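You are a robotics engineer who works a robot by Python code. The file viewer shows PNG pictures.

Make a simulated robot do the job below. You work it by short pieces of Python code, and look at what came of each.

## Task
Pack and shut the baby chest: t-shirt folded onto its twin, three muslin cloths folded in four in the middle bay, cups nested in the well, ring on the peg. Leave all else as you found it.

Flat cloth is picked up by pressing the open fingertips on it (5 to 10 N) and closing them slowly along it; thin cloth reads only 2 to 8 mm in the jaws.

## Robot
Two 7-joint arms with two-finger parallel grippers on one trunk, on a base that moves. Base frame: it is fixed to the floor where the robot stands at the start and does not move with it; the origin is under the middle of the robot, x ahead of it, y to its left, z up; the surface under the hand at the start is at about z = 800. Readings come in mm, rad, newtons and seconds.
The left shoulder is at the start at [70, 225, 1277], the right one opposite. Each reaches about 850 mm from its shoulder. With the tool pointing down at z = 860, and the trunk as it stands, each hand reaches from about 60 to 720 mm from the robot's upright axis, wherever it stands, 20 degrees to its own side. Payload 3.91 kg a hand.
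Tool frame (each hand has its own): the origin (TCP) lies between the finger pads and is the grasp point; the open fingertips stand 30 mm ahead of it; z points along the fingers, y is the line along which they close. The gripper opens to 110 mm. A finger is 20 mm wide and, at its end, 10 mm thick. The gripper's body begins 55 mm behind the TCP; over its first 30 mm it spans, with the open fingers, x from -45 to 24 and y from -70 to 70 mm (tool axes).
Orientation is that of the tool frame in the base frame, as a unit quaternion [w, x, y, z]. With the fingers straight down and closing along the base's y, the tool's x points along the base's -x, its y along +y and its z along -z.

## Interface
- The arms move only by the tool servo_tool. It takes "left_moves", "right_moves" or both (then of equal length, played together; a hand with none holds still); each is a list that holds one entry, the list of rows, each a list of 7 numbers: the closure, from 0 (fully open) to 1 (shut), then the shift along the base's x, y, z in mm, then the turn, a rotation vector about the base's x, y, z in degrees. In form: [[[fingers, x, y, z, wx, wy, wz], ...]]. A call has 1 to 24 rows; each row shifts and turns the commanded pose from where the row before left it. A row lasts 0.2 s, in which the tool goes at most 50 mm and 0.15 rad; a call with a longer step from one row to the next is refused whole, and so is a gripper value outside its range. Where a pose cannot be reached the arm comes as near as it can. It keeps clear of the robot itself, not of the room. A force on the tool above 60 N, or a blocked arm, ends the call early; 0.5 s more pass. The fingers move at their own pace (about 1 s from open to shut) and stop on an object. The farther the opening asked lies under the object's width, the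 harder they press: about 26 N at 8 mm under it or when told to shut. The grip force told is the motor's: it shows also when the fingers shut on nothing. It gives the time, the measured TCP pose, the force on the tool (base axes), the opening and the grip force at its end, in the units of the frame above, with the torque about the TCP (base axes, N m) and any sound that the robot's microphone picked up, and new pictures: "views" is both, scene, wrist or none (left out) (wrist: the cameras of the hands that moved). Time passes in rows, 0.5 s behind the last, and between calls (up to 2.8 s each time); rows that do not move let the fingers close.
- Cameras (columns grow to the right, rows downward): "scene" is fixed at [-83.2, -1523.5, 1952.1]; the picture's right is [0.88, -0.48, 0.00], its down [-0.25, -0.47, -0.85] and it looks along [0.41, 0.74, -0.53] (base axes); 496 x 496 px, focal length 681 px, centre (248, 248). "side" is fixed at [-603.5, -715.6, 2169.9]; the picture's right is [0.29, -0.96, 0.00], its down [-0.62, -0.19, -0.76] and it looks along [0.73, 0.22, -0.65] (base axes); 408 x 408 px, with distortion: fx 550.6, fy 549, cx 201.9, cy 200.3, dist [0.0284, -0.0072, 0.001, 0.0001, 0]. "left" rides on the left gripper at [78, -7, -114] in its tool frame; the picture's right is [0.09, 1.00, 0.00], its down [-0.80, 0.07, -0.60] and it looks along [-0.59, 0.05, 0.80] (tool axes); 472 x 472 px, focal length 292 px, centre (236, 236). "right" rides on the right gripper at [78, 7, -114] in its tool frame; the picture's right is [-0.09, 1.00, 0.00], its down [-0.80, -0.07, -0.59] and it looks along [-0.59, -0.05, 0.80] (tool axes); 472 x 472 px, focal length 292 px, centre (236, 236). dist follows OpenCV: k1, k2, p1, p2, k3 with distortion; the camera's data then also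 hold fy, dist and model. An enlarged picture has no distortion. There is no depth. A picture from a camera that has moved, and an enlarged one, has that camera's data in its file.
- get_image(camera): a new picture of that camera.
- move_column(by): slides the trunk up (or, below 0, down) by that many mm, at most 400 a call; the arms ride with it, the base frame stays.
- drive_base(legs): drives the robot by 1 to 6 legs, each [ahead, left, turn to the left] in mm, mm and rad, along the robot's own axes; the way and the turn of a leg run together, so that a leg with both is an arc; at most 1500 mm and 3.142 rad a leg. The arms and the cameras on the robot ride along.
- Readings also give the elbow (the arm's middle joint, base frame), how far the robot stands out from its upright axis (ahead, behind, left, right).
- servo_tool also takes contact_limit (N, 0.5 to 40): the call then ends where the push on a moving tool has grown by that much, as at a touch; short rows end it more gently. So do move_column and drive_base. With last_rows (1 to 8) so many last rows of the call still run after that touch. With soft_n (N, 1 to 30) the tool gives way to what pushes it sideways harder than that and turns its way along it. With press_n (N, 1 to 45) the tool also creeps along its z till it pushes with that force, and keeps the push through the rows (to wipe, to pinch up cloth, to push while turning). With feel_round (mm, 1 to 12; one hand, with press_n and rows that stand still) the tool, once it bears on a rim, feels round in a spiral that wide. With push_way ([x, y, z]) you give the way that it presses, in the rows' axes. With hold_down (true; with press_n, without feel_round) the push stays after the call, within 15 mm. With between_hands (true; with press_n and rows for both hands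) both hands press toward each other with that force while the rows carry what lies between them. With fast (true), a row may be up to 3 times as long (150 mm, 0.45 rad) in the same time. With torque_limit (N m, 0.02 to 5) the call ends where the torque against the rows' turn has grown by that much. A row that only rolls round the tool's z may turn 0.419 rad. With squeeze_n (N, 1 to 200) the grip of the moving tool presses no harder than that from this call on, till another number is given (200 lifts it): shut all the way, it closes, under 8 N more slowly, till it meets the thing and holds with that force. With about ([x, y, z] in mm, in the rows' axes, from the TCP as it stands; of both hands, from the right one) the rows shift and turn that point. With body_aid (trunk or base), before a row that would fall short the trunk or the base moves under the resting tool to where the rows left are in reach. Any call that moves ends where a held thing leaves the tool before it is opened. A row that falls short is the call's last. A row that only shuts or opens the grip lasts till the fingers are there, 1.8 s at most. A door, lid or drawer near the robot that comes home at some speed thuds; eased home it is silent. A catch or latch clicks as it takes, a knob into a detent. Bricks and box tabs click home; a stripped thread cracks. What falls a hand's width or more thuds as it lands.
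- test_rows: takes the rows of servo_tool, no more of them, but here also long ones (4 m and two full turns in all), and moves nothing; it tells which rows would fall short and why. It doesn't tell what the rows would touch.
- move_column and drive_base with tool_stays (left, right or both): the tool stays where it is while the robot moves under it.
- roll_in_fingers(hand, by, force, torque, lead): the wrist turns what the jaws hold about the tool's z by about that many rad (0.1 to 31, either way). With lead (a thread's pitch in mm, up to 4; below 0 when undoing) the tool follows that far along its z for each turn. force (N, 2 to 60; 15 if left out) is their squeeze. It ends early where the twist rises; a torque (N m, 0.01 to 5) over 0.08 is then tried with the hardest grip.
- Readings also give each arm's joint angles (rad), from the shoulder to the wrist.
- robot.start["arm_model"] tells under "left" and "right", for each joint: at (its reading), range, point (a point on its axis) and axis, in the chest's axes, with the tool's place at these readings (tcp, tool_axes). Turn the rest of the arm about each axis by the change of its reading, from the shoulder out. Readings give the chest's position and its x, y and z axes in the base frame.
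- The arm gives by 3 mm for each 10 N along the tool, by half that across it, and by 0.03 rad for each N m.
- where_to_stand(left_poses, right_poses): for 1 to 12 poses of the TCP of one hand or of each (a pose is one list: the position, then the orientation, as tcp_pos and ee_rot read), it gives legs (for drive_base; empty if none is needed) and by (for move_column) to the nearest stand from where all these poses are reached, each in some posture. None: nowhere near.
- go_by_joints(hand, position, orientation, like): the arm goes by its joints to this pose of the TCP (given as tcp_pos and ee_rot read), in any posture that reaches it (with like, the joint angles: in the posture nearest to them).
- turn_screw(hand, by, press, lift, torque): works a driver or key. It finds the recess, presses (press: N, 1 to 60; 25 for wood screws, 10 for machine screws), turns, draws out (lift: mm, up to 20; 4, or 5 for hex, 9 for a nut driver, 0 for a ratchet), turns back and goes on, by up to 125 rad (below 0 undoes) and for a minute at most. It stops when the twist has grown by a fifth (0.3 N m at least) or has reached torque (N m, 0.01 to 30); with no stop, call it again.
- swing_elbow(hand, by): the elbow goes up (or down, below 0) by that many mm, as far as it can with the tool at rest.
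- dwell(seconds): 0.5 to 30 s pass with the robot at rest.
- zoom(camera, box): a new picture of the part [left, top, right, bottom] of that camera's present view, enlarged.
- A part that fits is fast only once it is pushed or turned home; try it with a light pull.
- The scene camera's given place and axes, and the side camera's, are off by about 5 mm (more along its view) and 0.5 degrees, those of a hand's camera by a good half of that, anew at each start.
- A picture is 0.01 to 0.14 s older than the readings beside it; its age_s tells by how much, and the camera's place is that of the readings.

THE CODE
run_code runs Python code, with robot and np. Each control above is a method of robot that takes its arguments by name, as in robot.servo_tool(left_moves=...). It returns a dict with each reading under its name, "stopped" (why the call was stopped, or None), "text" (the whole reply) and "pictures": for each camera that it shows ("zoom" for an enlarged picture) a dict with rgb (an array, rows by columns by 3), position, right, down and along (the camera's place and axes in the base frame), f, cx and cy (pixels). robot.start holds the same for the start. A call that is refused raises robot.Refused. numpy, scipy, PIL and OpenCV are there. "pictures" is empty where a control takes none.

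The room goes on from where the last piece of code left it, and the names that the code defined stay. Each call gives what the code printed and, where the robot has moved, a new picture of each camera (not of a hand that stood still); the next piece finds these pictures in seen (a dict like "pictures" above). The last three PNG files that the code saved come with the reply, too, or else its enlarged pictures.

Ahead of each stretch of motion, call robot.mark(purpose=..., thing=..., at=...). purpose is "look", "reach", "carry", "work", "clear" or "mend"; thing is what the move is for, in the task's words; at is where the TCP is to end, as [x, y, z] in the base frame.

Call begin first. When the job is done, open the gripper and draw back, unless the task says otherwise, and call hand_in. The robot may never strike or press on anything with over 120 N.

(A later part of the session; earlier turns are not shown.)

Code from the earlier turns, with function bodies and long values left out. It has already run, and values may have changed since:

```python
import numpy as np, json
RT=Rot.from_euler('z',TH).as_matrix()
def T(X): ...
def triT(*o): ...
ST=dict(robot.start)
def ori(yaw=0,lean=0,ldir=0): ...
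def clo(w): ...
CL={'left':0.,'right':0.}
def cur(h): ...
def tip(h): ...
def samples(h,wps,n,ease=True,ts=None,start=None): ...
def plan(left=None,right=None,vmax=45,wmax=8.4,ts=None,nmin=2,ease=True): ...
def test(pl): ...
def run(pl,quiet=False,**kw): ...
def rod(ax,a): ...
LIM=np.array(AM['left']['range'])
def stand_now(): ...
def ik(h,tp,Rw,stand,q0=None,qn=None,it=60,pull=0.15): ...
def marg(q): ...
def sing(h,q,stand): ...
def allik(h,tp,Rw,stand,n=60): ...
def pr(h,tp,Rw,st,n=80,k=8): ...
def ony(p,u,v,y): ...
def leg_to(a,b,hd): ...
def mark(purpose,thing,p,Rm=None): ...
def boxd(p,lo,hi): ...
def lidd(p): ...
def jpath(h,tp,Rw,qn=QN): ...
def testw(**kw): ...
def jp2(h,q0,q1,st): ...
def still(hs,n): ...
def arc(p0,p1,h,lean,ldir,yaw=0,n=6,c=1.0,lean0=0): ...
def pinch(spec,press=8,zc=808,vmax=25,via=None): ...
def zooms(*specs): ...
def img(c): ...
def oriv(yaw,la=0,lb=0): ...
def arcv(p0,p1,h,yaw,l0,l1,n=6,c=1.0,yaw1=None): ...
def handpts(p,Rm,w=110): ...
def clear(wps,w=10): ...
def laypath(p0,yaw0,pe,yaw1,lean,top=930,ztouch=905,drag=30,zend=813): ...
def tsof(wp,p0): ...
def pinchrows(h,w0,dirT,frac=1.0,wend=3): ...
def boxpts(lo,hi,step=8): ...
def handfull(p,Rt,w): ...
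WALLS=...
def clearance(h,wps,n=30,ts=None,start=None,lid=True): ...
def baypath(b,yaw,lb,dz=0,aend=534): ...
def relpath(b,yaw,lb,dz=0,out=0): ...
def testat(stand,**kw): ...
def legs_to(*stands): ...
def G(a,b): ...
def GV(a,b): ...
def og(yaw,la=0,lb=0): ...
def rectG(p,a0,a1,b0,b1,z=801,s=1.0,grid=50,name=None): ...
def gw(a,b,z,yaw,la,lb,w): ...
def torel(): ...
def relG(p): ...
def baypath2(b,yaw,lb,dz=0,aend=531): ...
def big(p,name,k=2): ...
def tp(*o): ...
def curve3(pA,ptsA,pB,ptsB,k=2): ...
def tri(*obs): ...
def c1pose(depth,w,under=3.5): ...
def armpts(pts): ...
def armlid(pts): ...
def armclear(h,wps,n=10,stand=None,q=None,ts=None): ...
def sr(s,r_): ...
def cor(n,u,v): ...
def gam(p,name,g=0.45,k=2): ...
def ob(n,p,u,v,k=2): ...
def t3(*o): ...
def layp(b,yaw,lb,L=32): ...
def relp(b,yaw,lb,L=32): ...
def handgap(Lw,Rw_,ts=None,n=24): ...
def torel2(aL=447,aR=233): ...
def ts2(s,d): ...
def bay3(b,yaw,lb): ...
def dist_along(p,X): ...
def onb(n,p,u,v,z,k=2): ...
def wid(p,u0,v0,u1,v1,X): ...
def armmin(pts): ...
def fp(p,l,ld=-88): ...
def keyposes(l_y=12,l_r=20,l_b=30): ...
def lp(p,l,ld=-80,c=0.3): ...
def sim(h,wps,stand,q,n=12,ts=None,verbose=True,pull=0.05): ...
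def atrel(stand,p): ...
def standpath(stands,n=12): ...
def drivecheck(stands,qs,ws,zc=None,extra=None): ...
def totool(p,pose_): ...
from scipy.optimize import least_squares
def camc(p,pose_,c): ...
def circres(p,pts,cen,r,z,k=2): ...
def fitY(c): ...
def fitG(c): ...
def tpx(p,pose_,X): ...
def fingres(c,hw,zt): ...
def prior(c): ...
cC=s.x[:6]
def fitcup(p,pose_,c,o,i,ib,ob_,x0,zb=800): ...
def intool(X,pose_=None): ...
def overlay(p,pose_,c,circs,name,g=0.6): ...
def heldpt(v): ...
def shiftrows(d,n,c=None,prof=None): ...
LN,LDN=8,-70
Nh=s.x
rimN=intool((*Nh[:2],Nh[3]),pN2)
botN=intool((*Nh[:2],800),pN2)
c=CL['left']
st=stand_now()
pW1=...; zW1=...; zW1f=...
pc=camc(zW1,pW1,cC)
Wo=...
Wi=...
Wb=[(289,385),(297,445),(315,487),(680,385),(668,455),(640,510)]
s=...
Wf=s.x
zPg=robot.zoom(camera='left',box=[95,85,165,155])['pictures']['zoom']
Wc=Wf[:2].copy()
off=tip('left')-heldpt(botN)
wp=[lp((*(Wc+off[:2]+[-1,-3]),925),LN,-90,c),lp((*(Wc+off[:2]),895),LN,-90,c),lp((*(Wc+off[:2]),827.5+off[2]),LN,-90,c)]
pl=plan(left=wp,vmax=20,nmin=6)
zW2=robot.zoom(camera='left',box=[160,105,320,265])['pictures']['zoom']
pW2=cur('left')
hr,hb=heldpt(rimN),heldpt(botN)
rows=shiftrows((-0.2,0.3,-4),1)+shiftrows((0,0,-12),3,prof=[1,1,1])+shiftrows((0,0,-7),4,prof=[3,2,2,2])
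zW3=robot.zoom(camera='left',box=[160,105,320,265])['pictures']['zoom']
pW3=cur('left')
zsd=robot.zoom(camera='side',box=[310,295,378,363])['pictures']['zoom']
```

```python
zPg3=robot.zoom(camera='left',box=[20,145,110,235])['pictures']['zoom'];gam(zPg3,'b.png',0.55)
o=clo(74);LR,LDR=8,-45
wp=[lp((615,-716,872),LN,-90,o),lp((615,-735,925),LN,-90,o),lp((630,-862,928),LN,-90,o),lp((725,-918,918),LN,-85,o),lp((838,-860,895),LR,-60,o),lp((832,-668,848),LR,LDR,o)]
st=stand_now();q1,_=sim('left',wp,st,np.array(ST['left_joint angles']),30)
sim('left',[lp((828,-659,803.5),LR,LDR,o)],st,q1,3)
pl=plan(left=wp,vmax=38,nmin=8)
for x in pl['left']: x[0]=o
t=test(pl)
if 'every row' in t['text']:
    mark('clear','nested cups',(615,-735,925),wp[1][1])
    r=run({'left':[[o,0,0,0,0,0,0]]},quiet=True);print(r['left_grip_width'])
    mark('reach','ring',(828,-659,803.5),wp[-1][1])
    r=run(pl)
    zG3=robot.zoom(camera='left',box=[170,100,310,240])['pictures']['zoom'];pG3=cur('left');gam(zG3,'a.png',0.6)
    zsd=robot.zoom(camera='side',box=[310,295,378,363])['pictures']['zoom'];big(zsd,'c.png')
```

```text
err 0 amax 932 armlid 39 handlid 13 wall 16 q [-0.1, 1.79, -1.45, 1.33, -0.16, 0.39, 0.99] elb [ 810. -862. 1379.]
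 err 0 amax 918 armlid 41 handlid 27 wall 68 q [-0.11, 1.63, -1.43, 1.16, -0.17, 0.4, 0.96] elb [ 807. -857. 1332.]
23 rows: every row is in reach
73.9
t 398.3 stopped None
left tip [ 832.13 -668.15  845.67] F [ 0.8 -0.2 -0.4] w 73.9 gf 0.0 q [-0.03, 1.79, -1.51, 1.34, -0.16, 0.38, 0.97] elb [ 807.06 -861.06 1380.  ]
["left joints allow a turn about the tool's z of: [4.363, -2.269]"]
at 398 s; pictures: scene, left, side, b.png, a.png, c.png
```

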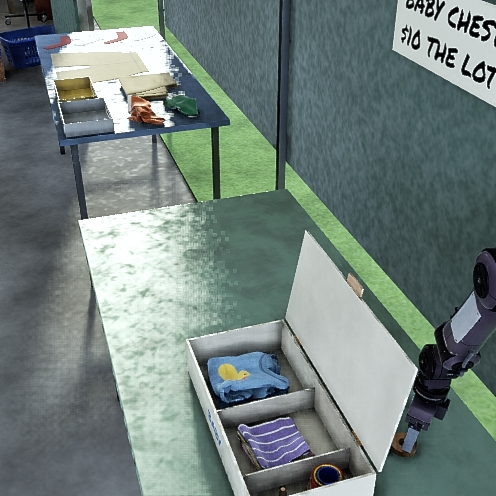

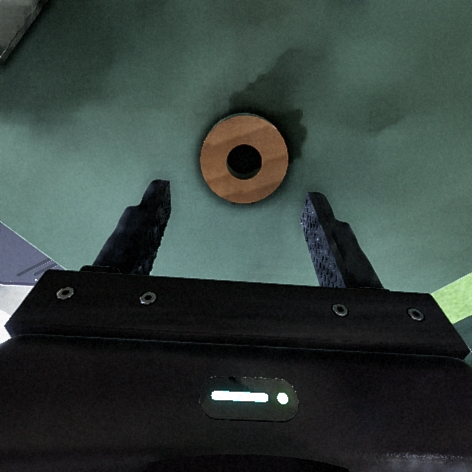

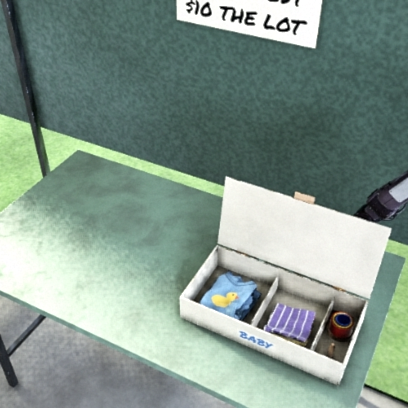

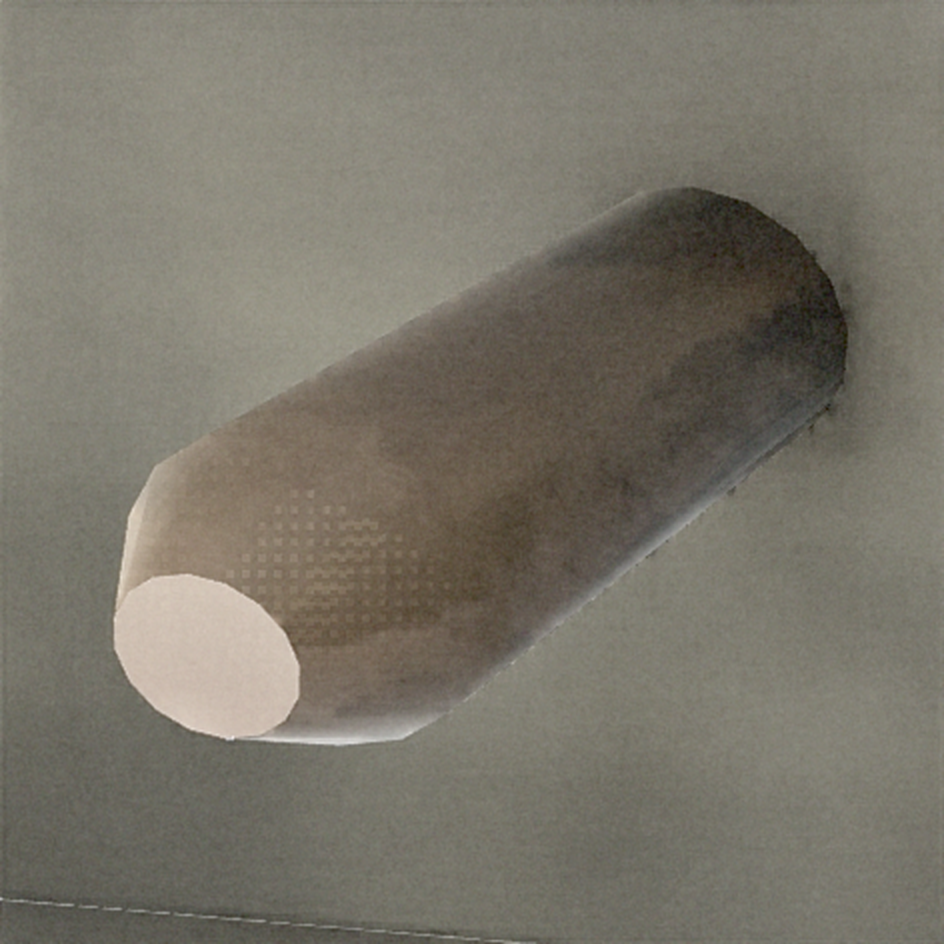

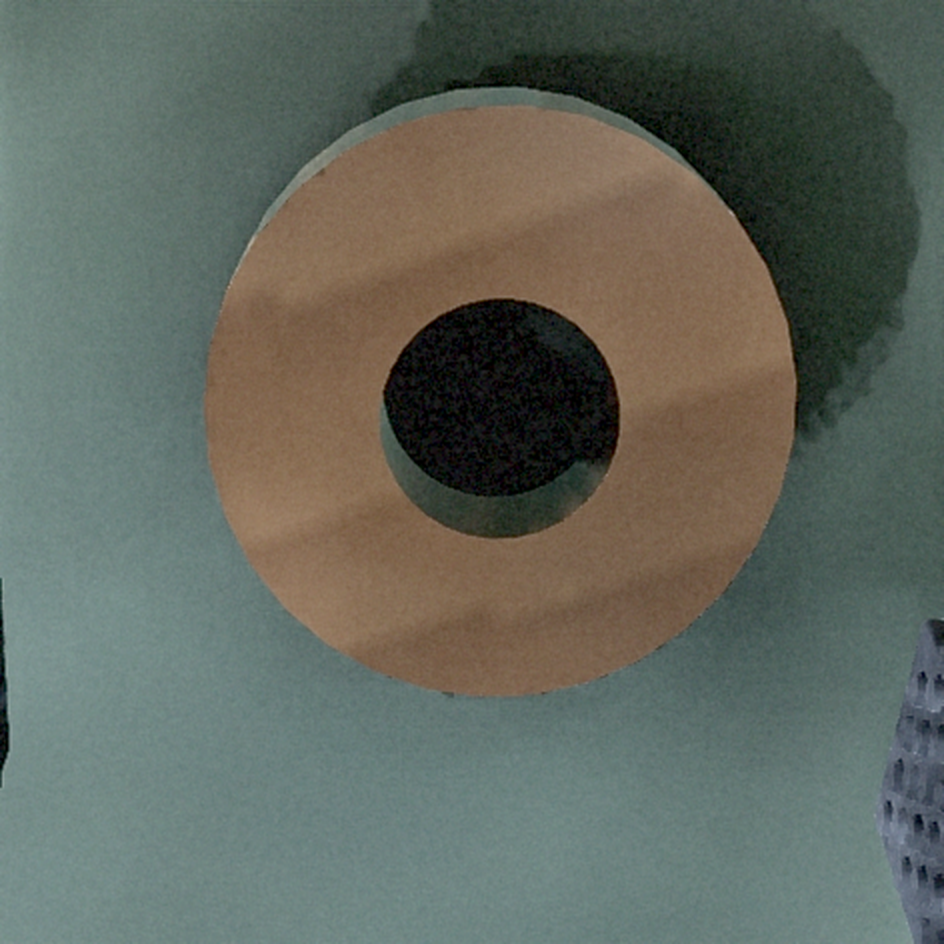

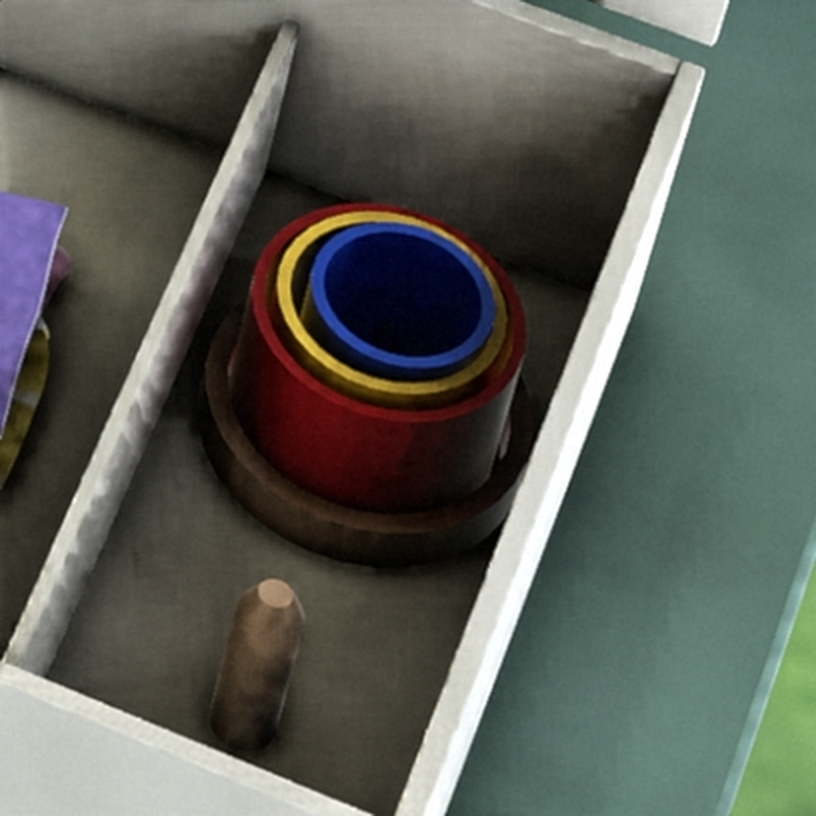

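```python
pc=camc(zG3,pG3,cC)
G3o=[(500,105),(380,132),(280,205),(222,305),(205,410),(232,525),(300,622),(400,682),(500,696),(610,675),(710,607),(775,510),(797,390),(770,275),(700,178),(600,122)]
G3i=[(500,298),(415,335),(380,420),(415,503),(500,538),(585,503),(620,418),(585,332)]
G3ib=[(490,496),(420,467),(560,475)];G3ob=[(500,86),(400,105),(600,105),(320,155)]
s=least_squares(lambda x:np.r_[circres(pc,G3o,x[:2],x[2],x[4]),circres(pc,G3i,x[:2],x[3],x[4]),circres(pc,G3ib,x[:2],x[3],800),circres(pc,G3ob,x[:2],x[2],800)],[828,-659,27.8,11.2,814]);Gf=s.x;print(Gf,np.abs(s.fun).max())
PT,e=triT((camc(zPg,pW1,cC),151,253),(camc(zPg3,pW3,cC),103.5,328));print('peg top',PT,e)
sb=least_squares(lambda x:circres(camc(zPg3,pW3,cC),[(690,187),(750,203),(805,248),(838,300),(847,350),(835,395)],x[:2],x[2],806.5),[525,-717,9]);print('peg base',sb.x)
u=-np.array([np.cos(np.radians(LDR)),np.sin(np.radians(LDR))])
Pr=(*(Gf[:2]+0.7*u),804.0)
wp=[lp((*Pr[:2],822),LR,LDR,clo(70)),lp(Pr,LR,LDR,clo(68))]
pl=plan(left=wp,vmax=14,nmin=5);t=test(pl)
if 'every row' in t['text']:
    r=run(pl,quiet=True);print(tip('left'),Pr,r['left_contact_force'])
    if not r['stopped']: r=run({'left':[[clo(46),0,0,0,0,0,0]]},squeeze_n=15)
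    zG4=robot.zoom(camera='left',box=[170,120,310,260])['pictures']['zoom'];pG4=cur('left');gam(zG4,'a.png',0.6)
```

```text
[ 825.51 -656.24   27.67   11.25  813.97] 0.17382971842008388
peg top [ 521.59 -716.98  856.24] [0.06, 0.06]
peg base [ 522.49 -716.26    7.87]
5 rows: every row is in reach
[ 825.89 -655.82  804.47] (np.float64(825.0144649707968), np.float64(-655.7444562716584), 804.0) [0.8, 1.4, 1.7]
t 401.8 stopped None
left tip [ 825.4  -655.87  804.58] F [1.2 0.2 0.9] w 55.2 gf 15.0 q [-0.04, 1.64, -1.52, 1.17, -0.14, 0.4, 0.97] elb [ 806.37 -857.12 1335.  ]
["left joints allow a turn about the tool's z of: [4.014, -2.094]"]
at 402 s; pictures: scene, left, side, a.png
```

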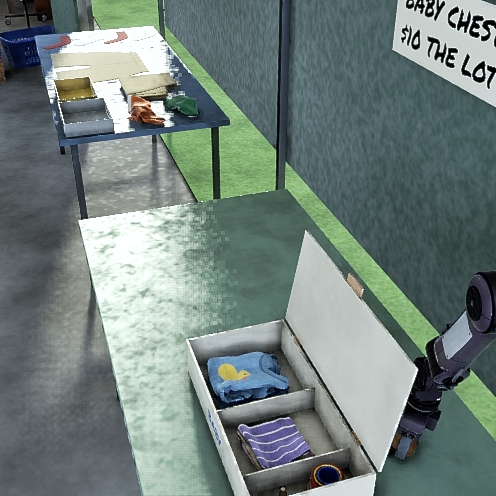

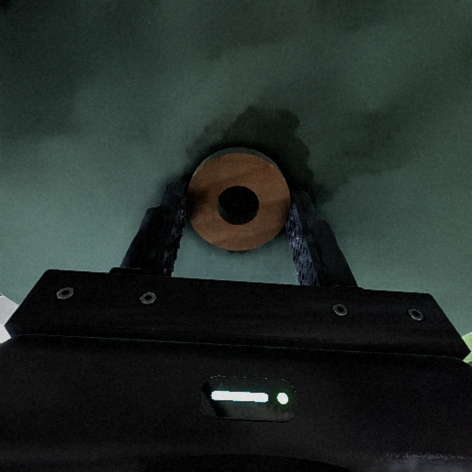

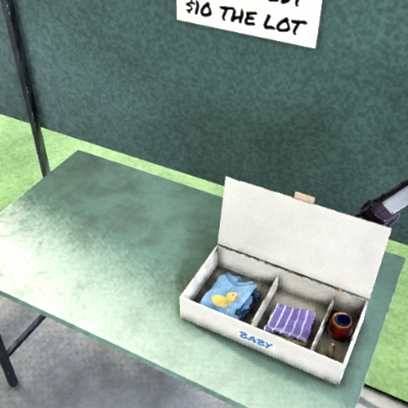

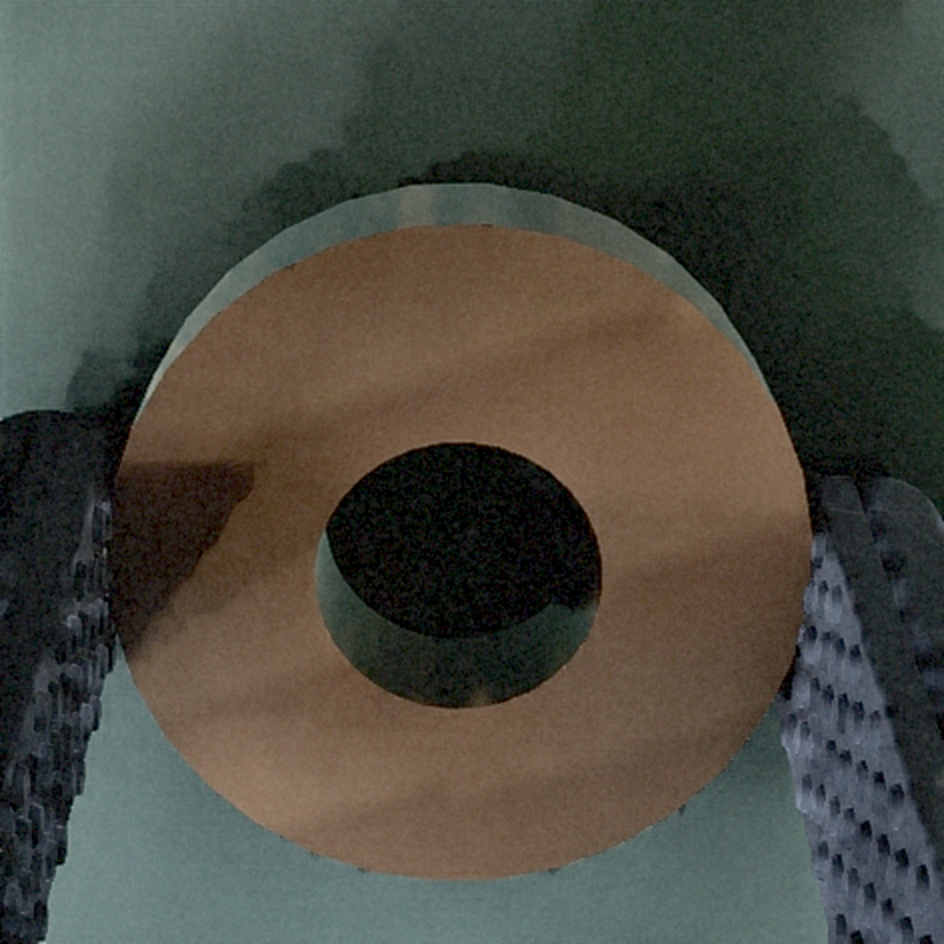

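```python
pc=camc(zG4,pG4,cC)
G4o=[(460,225),(340,248),(220,315),(140,420),(110,560),(135,680),(215,790),(330,860),(455,881),(580,862),(700,795),(785,685),(812,550),(785,425),(700,315),(580,247)]
G4i=[(458,442),(360,478),(316,575),(358,672),(458,709),(560,672),(602,578),(560,480)]
s=least_squares(lambda x:np.r_[circres(pc,G4o,x[:2],x[2],814),circres(pc,G4i,x[:2],x[3],814)],[828,-659,27.8,11.2]);Gh=s.x;print(Gh)
botG=intool((*Gh[:2],800),pG4);topG=intool((*Gh[:2],814),pG4)
c=CL['left'];Pk=np.array([522.0,-716.7])
Rend=ori(-90,LR,-90);offG=T(Rend@(np.array([0,0,30.])-botG));print(offG)
wp=[lp((830,-664,840),LR,LDR,c),lp((838,-850,900),LR,-60,c),lp((725,-918,922),LR,-85,c),lp((590,-860,925),LR,-90,c),lp((526,-735,918),LR,-90,c),lp((*(Pk+offG[:2]),864+offG[2]),LR,-90,c)]
st=stand_now();q1,_=sim('left',wp,st,np.array(ST['left_joint angles']),30)
sim('left',[lp((*(Pk+offG[:2]),823),LR,-90,c)],st,q1,3)
# ring's own clearance to the walls
print(min(min(boxd(np.array([T(x+Rr@botG)]),lo,hi).min() for lo,hi in WALLS.values()) for x,Rr,_ in samples('left',wp,60,False)),
      min(T(x+Rr@botG)[2] for x,Rr,_ in samples('left',wp,120,False) if T(x)[0]<720 and -800<T(x)[1]<-728))
pl=plan(left=wp,vmax=36,nmin=8);t=test(pl)
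```

```text
[ 825.4  -655.64   27.51   11.29]
[-0.16 -0.17  4.58]
 err 0 amax 927 armlid 38 handlid 25 wall 23 q [-0.61, 1.42, -2.08, 1.34, 1.07, -0.16, 0.36] elb [ 760. -853. 1287.]
 err 0 amax 825 armlid 68 handlid 98 wall 6 q [-0.62, 1.33, -1.99, 1.23, 0.97, -0.15, 0.4] elb [ 744. -856. 1265.]
20.677398463986226 898.9382542989558
26 rows: every row is in reach
at 402 s; pictures: scene, side
```

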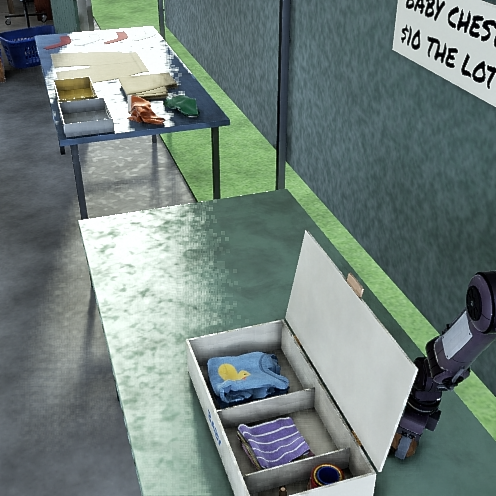

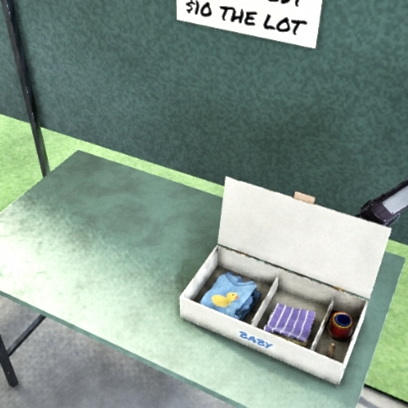

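```python
wp[4]=lp((524,-727,916),LR,-90,c)
pl=plan(left=wp,vmax=40,nmin=8);print(len(pl['left']))
mark('carry','ring, onto the peg',(*Pk,823),Rend)
r=run(pl)
zG5=robot.zoom(camera='left',box=[170,120,310,260])['pictures']['zoom'];pG5=cur('left');gam(zG5,'a.png',0.6)
hb,ht=heldpt(botG),heldpt(topG);print(hb,ht)
overlay(zG5,pG5,cC,[(*ht[:2],Gh[2],ht[2]),(*ht[:2],Gh[3],ht[2]),(*Pk,4,856.2),(*Pk,8,806.5)],'b.png')
zsd=robot.zoom(camera='side',box=[300,300,368,368])['pictures']['zoom'];big(zsd,'c.png')
```

```text
24
t 407.0 stopped None
left tip [ 522.28 -716.93  868.7 ] F [-1.4  0.6  1. ] w 55.2 gf 15.1 q [-0.61, 1.43, -2.1, 1.36, 1.08, -0.16, 0.36] elb [ 761.95 -852.7  1284.  ]
["left joints allow a turn about the tool's z of: [3.316, -2.618]"]
[ 522.43 -716.75  864.11] [ 522.46 -716.79  878.11]
at 407 s; pictures: scene, left, side, a.png, b.png, c.png
```

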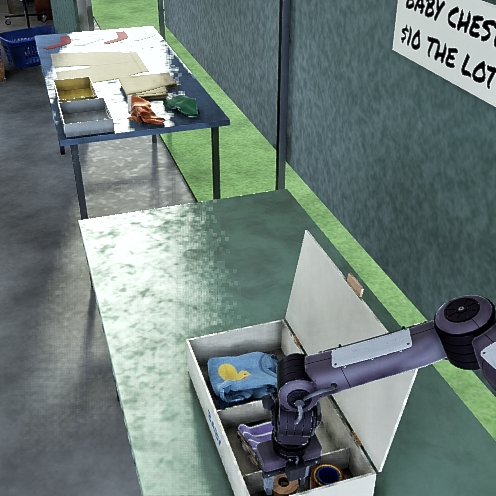

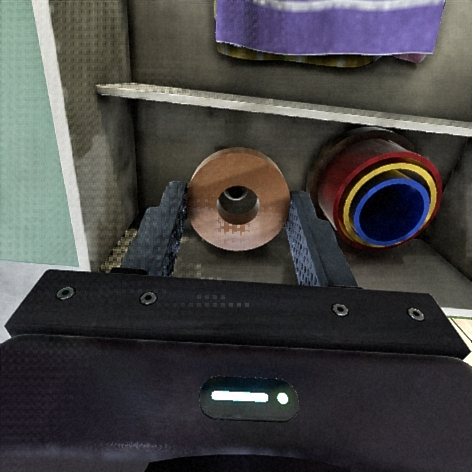

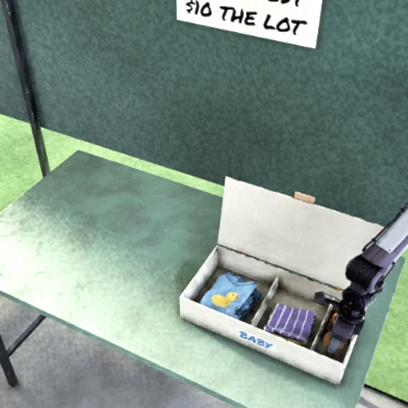

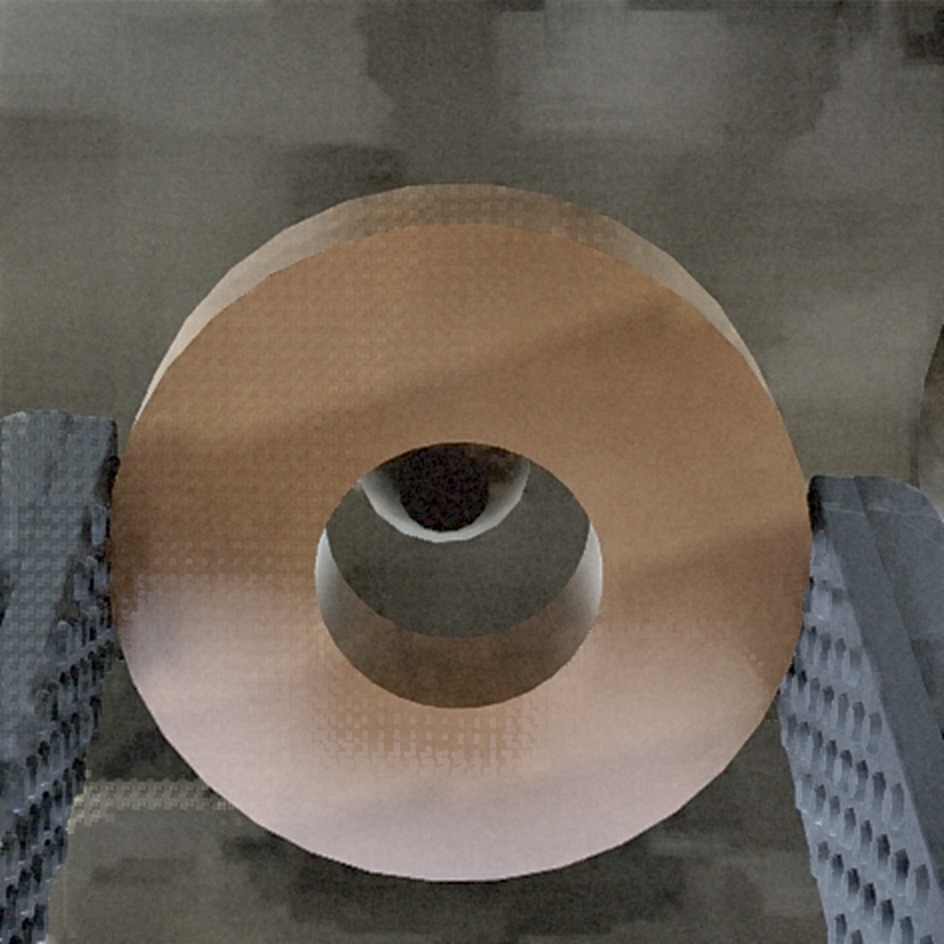

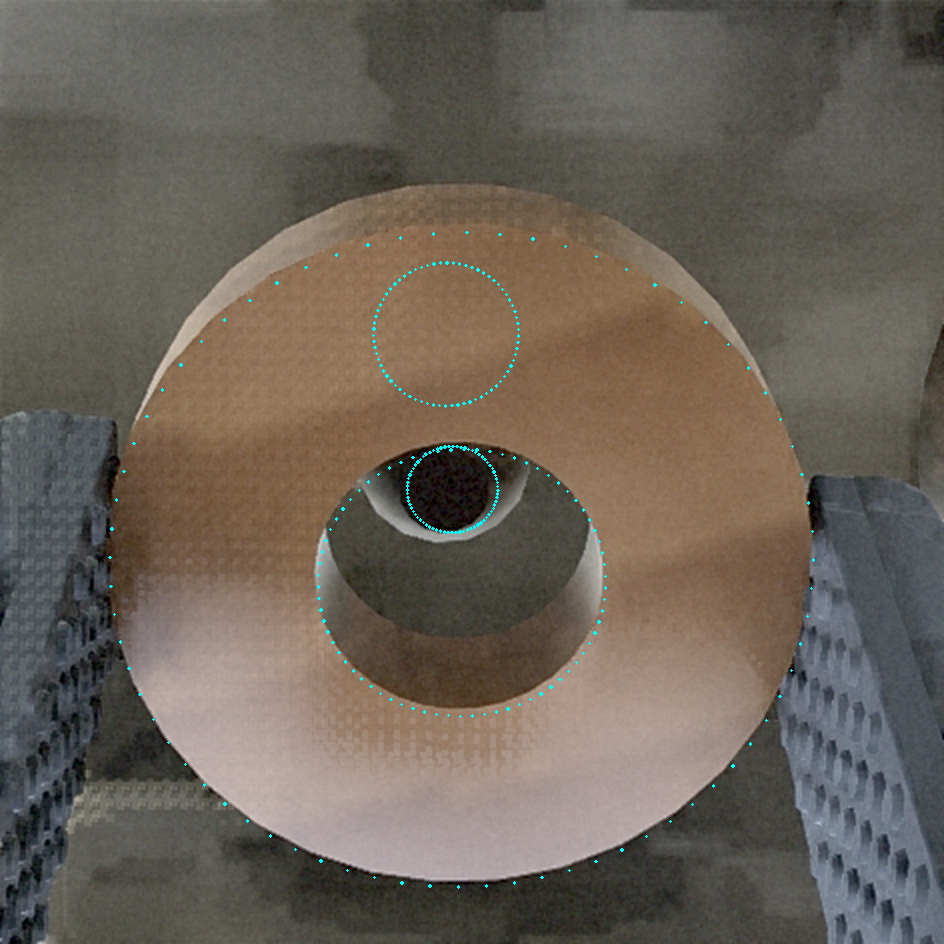

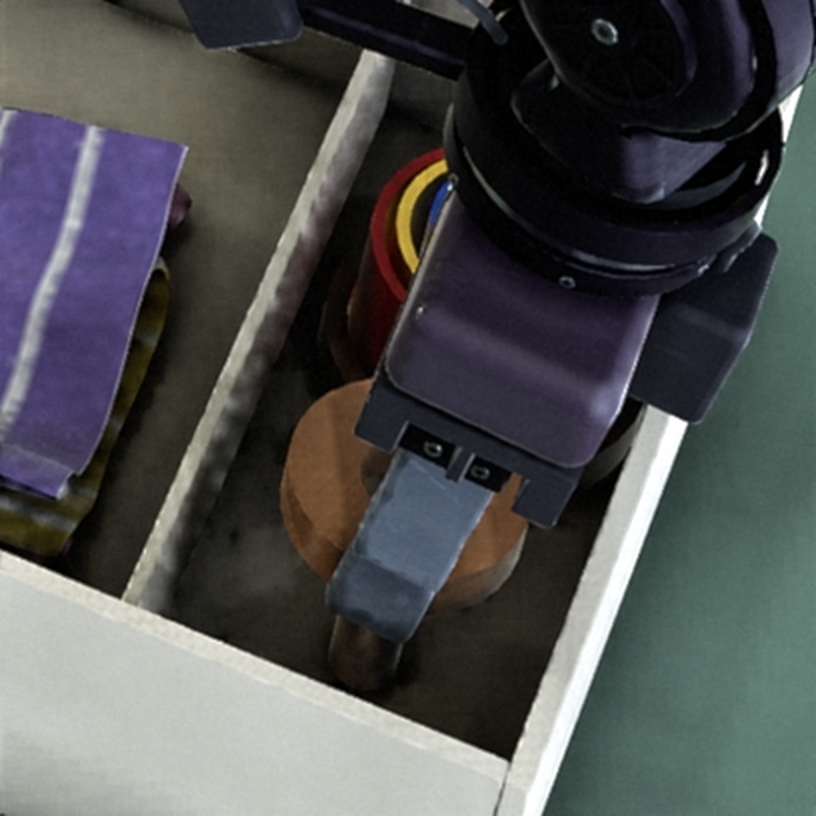

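```python
zH1=img('left');pH1=cur('left')
dz=823.5-tip('left')[2]
r=run({'left':shiftrows((-0.8,0.3,dz),7,prof=[3,5,6,8,9,8,4])},contact_limit=6);print(heldpt(botG))
z=robot.zoom(camera='left',box=[170,120,310,280])['pictures']['zoom'];gam(z,'a.png',0.6)
zT1=robot.zoom(camera='scene',box=[330,255,385,310])['pictures']['zoom'];big(zT1,'b.png')
zT2=robot.zoom(camera='side',box=[282,176,328,222])['pictures']['zoom'];big(zT2,'c.png')
```

```text
t 409.2 stopped None
left tip [ 521.06 -716.33  823.7 ] F [-1.5  1.4  1.9] w 55.2 gf 15.2 q [-0.58, 1.33, -2.06, 1.24, 0.99, -0.17, 0.41] elb [ 747.34 -856.26 1260.  ]
["left joints allow a turn about the tool's z of: [3.491, -2.618]"]
[ 521.21 -716.15  819.11]
at 409 s; pictures: scene, left, side, a.png, b.png, c.png
```

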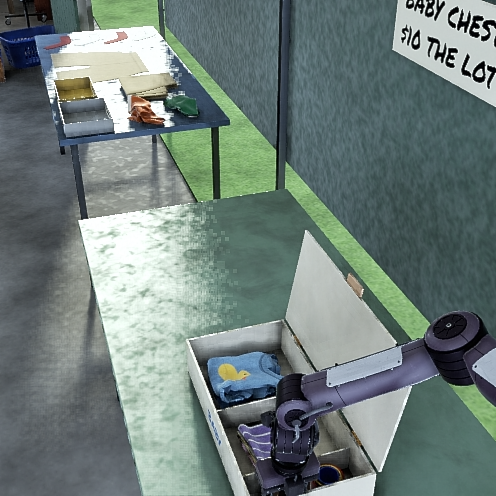

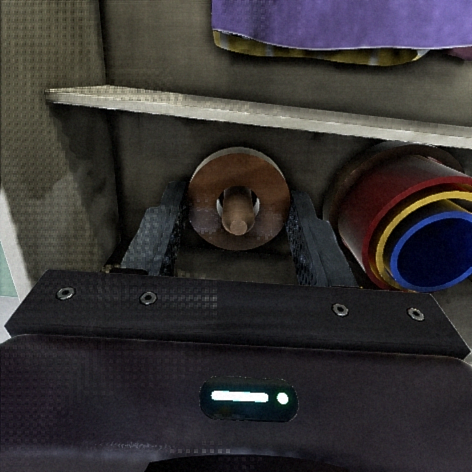

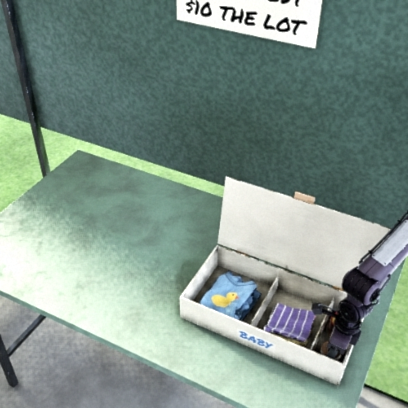

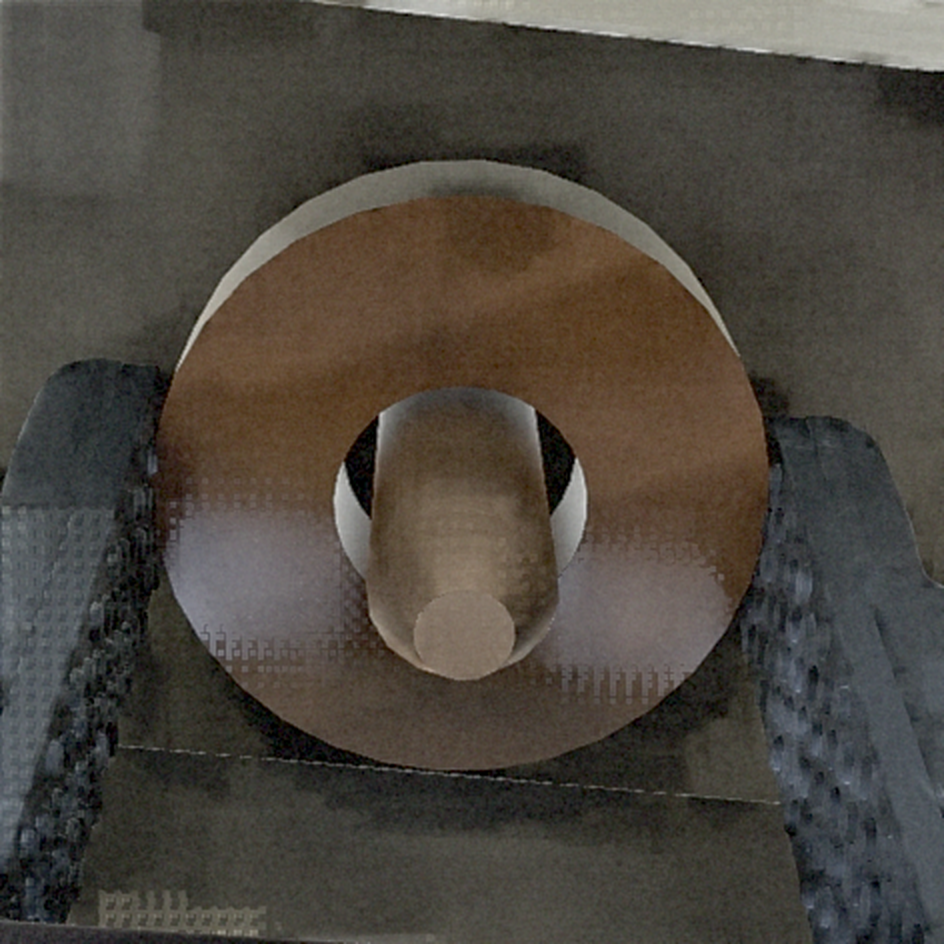

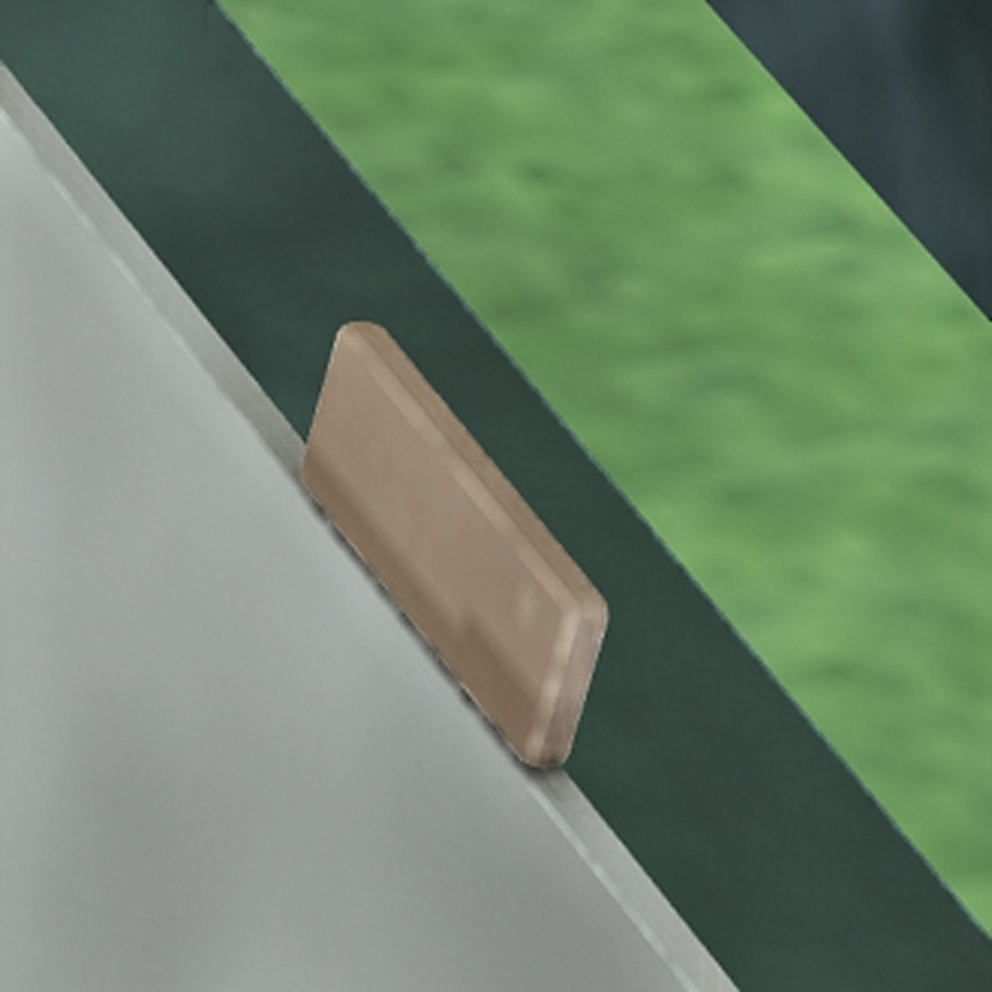

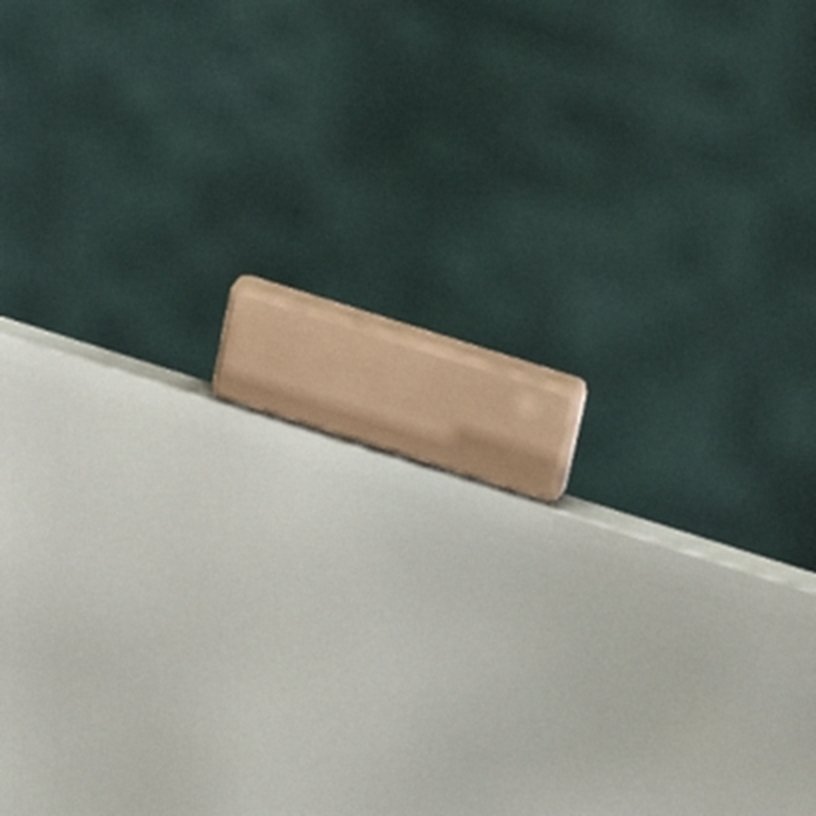

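```python
zT3=robot.zoom(camera='side',box=[200,160,400,360])['pictures']['zoom'];big(zT3,'a.png')
gam(zW1f,'b.png',0.7)
print('tab TL',tp((zT1,347,327,2),(zT2,238,281,2)),'TR',tp((zT1,575,612,2),(zT2,583,384,2)),'BR',tp((zT1,535,765,2),(zT2,560,500,2)),'BL',tp((zT1,302,472,2),(zT2,214,392,2)))
HA,HZ=695.,899.
def lidpose(th,phi,rad=258,b=-520,off=0,ha=None,hz=None):
    ha=HA if ha is None else ha;hz=HZ if hz is None else hz
    t=np.radians(th);f=np.radians(phi);r_=np.array([-np.cos(t),0,np.sin(t)]);n=np.array([np.sin(t),0,np.cos(t)]);bb=np.array([0,1.,0])
    z=-r_*np.cos(f)+bb*np.sin(f);x=bb*np.cos(f)+r_*np.sin(f);y=np.cross(z,x)
    return tuple(np.array([ha,b,hz])+rad*r_+off*n),RT@np.array([x,y,z]).T
def lidsim(stand,phi,q,verbose=False):
    o=[]
    for th in np.linspace(102,0,18):
        p,Rw=lidpose(th,phi);q,e,er,pts=ik('left',p,Rw,stand,q,None,it=25,pull=0.05)
        marg=np.minimum(q-LIM[:,0],LIM[:,1]-q);o.append((e+300*er,marg.min(),marg.argmin(),pts[3][2]))
        if verbose: print(round(th),np.round(q,2),np.round(pts[3]))
    o=np.array(o);i=o[:,1].argmin();return round(o[:,0].max()),round(o[i,1],2),int(o[i,2])+1,np.round(q,2)
for h in(-14,0,15,30):
  for sh in((520,-1000),(560,-1030),(480,-1080)):
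    base=np.array(sh)-(rod((0,0,1),np.radians(h))@np.array([70,225,0]))[:2];stn=(*base,h,1328)
    for phi in(35,50):
        q=np.array(ST['left_joint angles'])
        q,_=sim('left',[((*atrel(stn,(-240,595,930))[:2],930),oriv(-90+h+14,0,-8),.5),(*lidpose(102,phi,300),.7)],stn,q,12,verbose=False)
        print(h,sh,np.round(base),phi,lidsim(stn,phi,q))
```

```text
tab TL (array([ 742.41, -491.15, 1166.59]), [3.81, 3.81]) TR (array([ 741.77, -549.53, 1167.03]), [3.44, 3.44]) BR (array([ 738.43, -549.61, 1146.24]), [4.31, 4.31]) BL (array([ 738.38, -490.75, 1146.63]), [4.37, 4.37])
-14 (520, -1000) [  398. -1201.] 35 (697, np.float64(0.0), 2, array([ 2.34,  2.57, -2.02,  0.07, -1.26,  1.54, -1.92]))
-14 (520, -1000) [  398. -1201.] 50 (628, np.float64(0.0), 2, array([-0.2 ,  1.01, -2.18,  1.15, -0.1 , -1.93,  2.36]))
-14 (560, -1030) [  438. -1231.] 35 (395, np.float64(0.0), 2, array([ 2.49,  2.57, -2.07,  0.03,  0.71,  1.65, -0.08]))
-14 (560, -1030) [  438. -1231.] 50 (1087, np.float64(0.0), 2, array([-0.4 ,  0.91, -2.04,  0.92, -0.2 , -1.84,  2.51]))
-14 (480, -1080) [  358. -1281.] 35 (226, np.float64(0.0), 2, array([-0.62,  0.74, -2.16,  0.24,  0.56, -1.58,  1.91]))
-14 (480, -1080) [  358. -1281.] 50 (197, np.float64(0.0), 3, array([-0.48,  0.93, -2.08,  0.64,  1.  , -1.58,  1.42]))
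0 (520, -1000) [  450. -1225.] 35 (687, np.float64(0.0), 2, array([ 2.26,  2.57, -2.57,  0.74,  1.07,  1.06,  0.09]))
0 (520, -1000) [  450. -1225.] 50 (361, np.float64(0.0), 2, array([ 2.04,  2.57, -2.57,  1.23,  1.08,  0.58, -0.12]))
0 (560, -1030) [  490. -1255.] 35 (765, np.float64(0.0), 2, array([ 2.54,  2.57, -2.32,  0.09,  0.57,  1.58, -0.21]))
0 (560, -1030) [  490. -1255.] 50 (287, np.float64(0.0), 2, array([ 2.17,  2.57, -2.57,  0.89,  1.06,  0.73,  0.03]))
0 (480, -1080) [  410. -1305.] 35 (110, np.float64(0.0), 2, array([ 2.52,  2.57, -2.44,  0.34,  0.49,  1.29, -0.3 ]))
0 (480, -1080) [  410. -1305.] 50 (153, np.float64(0.0), 3, array([ 2.31,  2.57, -2.57,  0.82,  0.82,  0.69, -0.13]))
15 (520, -1000) [  511. -1235.] 35 (87, np.float64(0.0), 2, array([ 2.32,  2.57, -2.57,  0.83,  0.53,  1.17, -0.34]))
15 (520, -1000) [  511. -1235.] 50 (209, np.float64(0.0), 3, array([ 2.19,  2.57, -2.57,  1.16,  0.74,  0.76, -0.32]))
15 (560, -1030) [  551. -1265.] 35 (244, np.float64(0.0), 2, array([ 2.49,  2.53, -2.51,  0.42,  0.32,  1.42, -0.44]))
15 (560, -1030) [  551. -1265.] 50 (128, np.float64(0.0), 2, array([ 2.31,  2.57, -2.57,  0.85,  0.71,  0.92, -0.22]))
15 (480, -1080) [  471. -1315.] 35 (37, np.float64(0.0), 2, array([ 2.59,  2.45, -2.56,  0.49,  0.13,  1.24, -0.62]))
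15 (480, -1080) [  471. -1315.] 50 (48, np.float64(0.0), 3, array([-0.24,  0.95, -2.06,  0.26,  1.3 , -1.06,  1.02]))
30 (520, -1000) [  572. -1230.] 35 (5, np.float64(0.0), 3, array([ 2.43,  2.52, -2.57,  0.87, -0.08,  1.19, -0.83]))
30 (520, -1000) [  572. -1230.] 50 (129, np.float64(0.0), 5, array([-0.49,  0.94, -0.92,  0.65,  1.47,  0.04,  0.37]))
30 (560, -1030) [  612. -1260.] 35 (60, np.float64(0.0), 3, array([ 2.62,  2.36, -2.57,  0.46, -0.24,  1.4 , -0.93]))
30 (560, -1030) [  612. -1260.] 50 (35, np.float64(0.0), 3, array([ 2.43,  2.57, -2.57,  0.92,  0.24,  0.99, -0.6 ]))
30 (480, -1080) [  532. -1310.] 35 (212, np.float64(0.0), 2, array([-0.13,  0.85, -2.57,  0.03,  0.6 , -1.37,  1.87]))
30 (480, -1080) [  532. -1310.] 50 (0, np.float64(0.01), 5, array([-0.03,  0.89, -2.08,  0.1 ,  1.32, -0.75,  0.97]))
at 409 s; pictures: a.png, b.png
```

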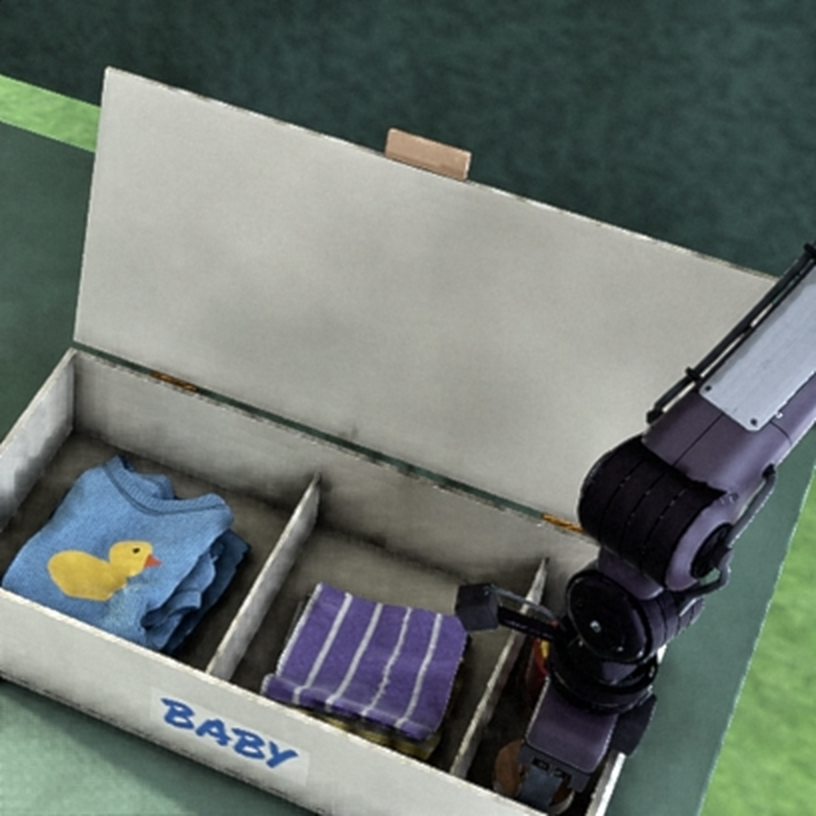

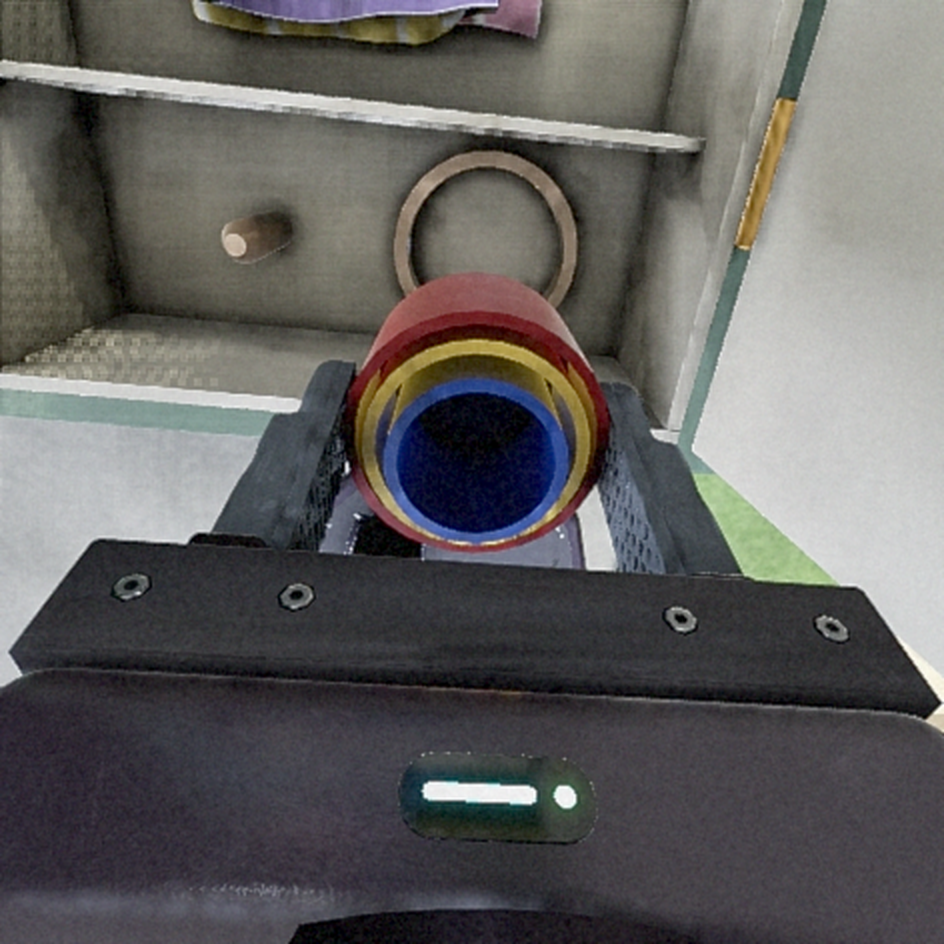

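```python
import time;t0=time.time()
def lidsim2(stand,phi,q0s):
    best=None
    for q in q0s:
        p,Rw=lidpose(102,phi);q,e,er,pts=ik('left',p,Rw,stand,q,None,it=40,pull=0.1)
        if e+300*er>2: continue
        qs0=q.copy();o=[]
        for th in np.linspace(102,0,12):
            p,Rw=lidpose(th,phi);q,e,er,pts=ik('left',p,Rw,stand,q,None,it=16,pull=0.06)
            marg=np.minimum(q-LIM[:,0],LIM[:,1]-q);marg[3]-=0.15;o.append((e+300*er,marg.min(),marg.argmin()))
            if o[-1][0]>3: break
        o=np.array(o);i=o[:,1].argmin()
        if o[:,0].max()<3 and (best is None or o[i,1]>best[0]): best=(round(o[i,1],2),int(o[i,2])+1,np.round(qs0,2),np.round(q,2))
    return best
for zc in(1328,1430):
  for h in(15,30,45,60):
    for base in((560,-1290),(480,-1290),(540,-1190),(440,-1190)):
      for phi in(35,50):
        b_=lidsim2((*base,h,zc),phi,[np.array([1.2,1.4,-1.7,1.3,-0.8,0.3,0.8])])
        if b_ and b_[0]>0.08: print(zc,h,base,phi,b_)
print(time.time()-t0)
```

```text
1328 45 (480, -1290) 50 (np.float64(0.09), 5, array([ 1.77,  0.34, -1.92,  0.85, -1.37, -0.56, -0.41]), array([ 0.57,  0.95, -2.13,  0.68,  1.33, -0.34,  0.41]))
1328 60 (560, -1290) 50 (np.float64(0.17), 5, array([ 1.74,  0.18, -1.85,  0.85, -1.3 , -0.58, -0.52]), array([ 0.53,  0.72, -1.66,  0.37,  1.17,  0.26,  0.35]))
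1328 60 (480, -1290) 50 (np.float64(0.19), 4, array([ 1.54, -0.09, -1.25,  0.35, -0.96, -1.05, -1.18]), array([ 0.42,  0.76, -1.13,  0.79,  0.78,  0.42, -0.21]))
1430 60 (440, -1190) 35 (np.float64(0.21), 2, array([ 1.32, -0.2 , -0.85,  0.38, -0.8 , -1.36, -1.35]), array([ 0.27,  0.47, -0.44,  0.52, -0.12,  1.03, -1.14]))
2.804054021835327
at 409 s; pictures: none, as the robot has not moved
```

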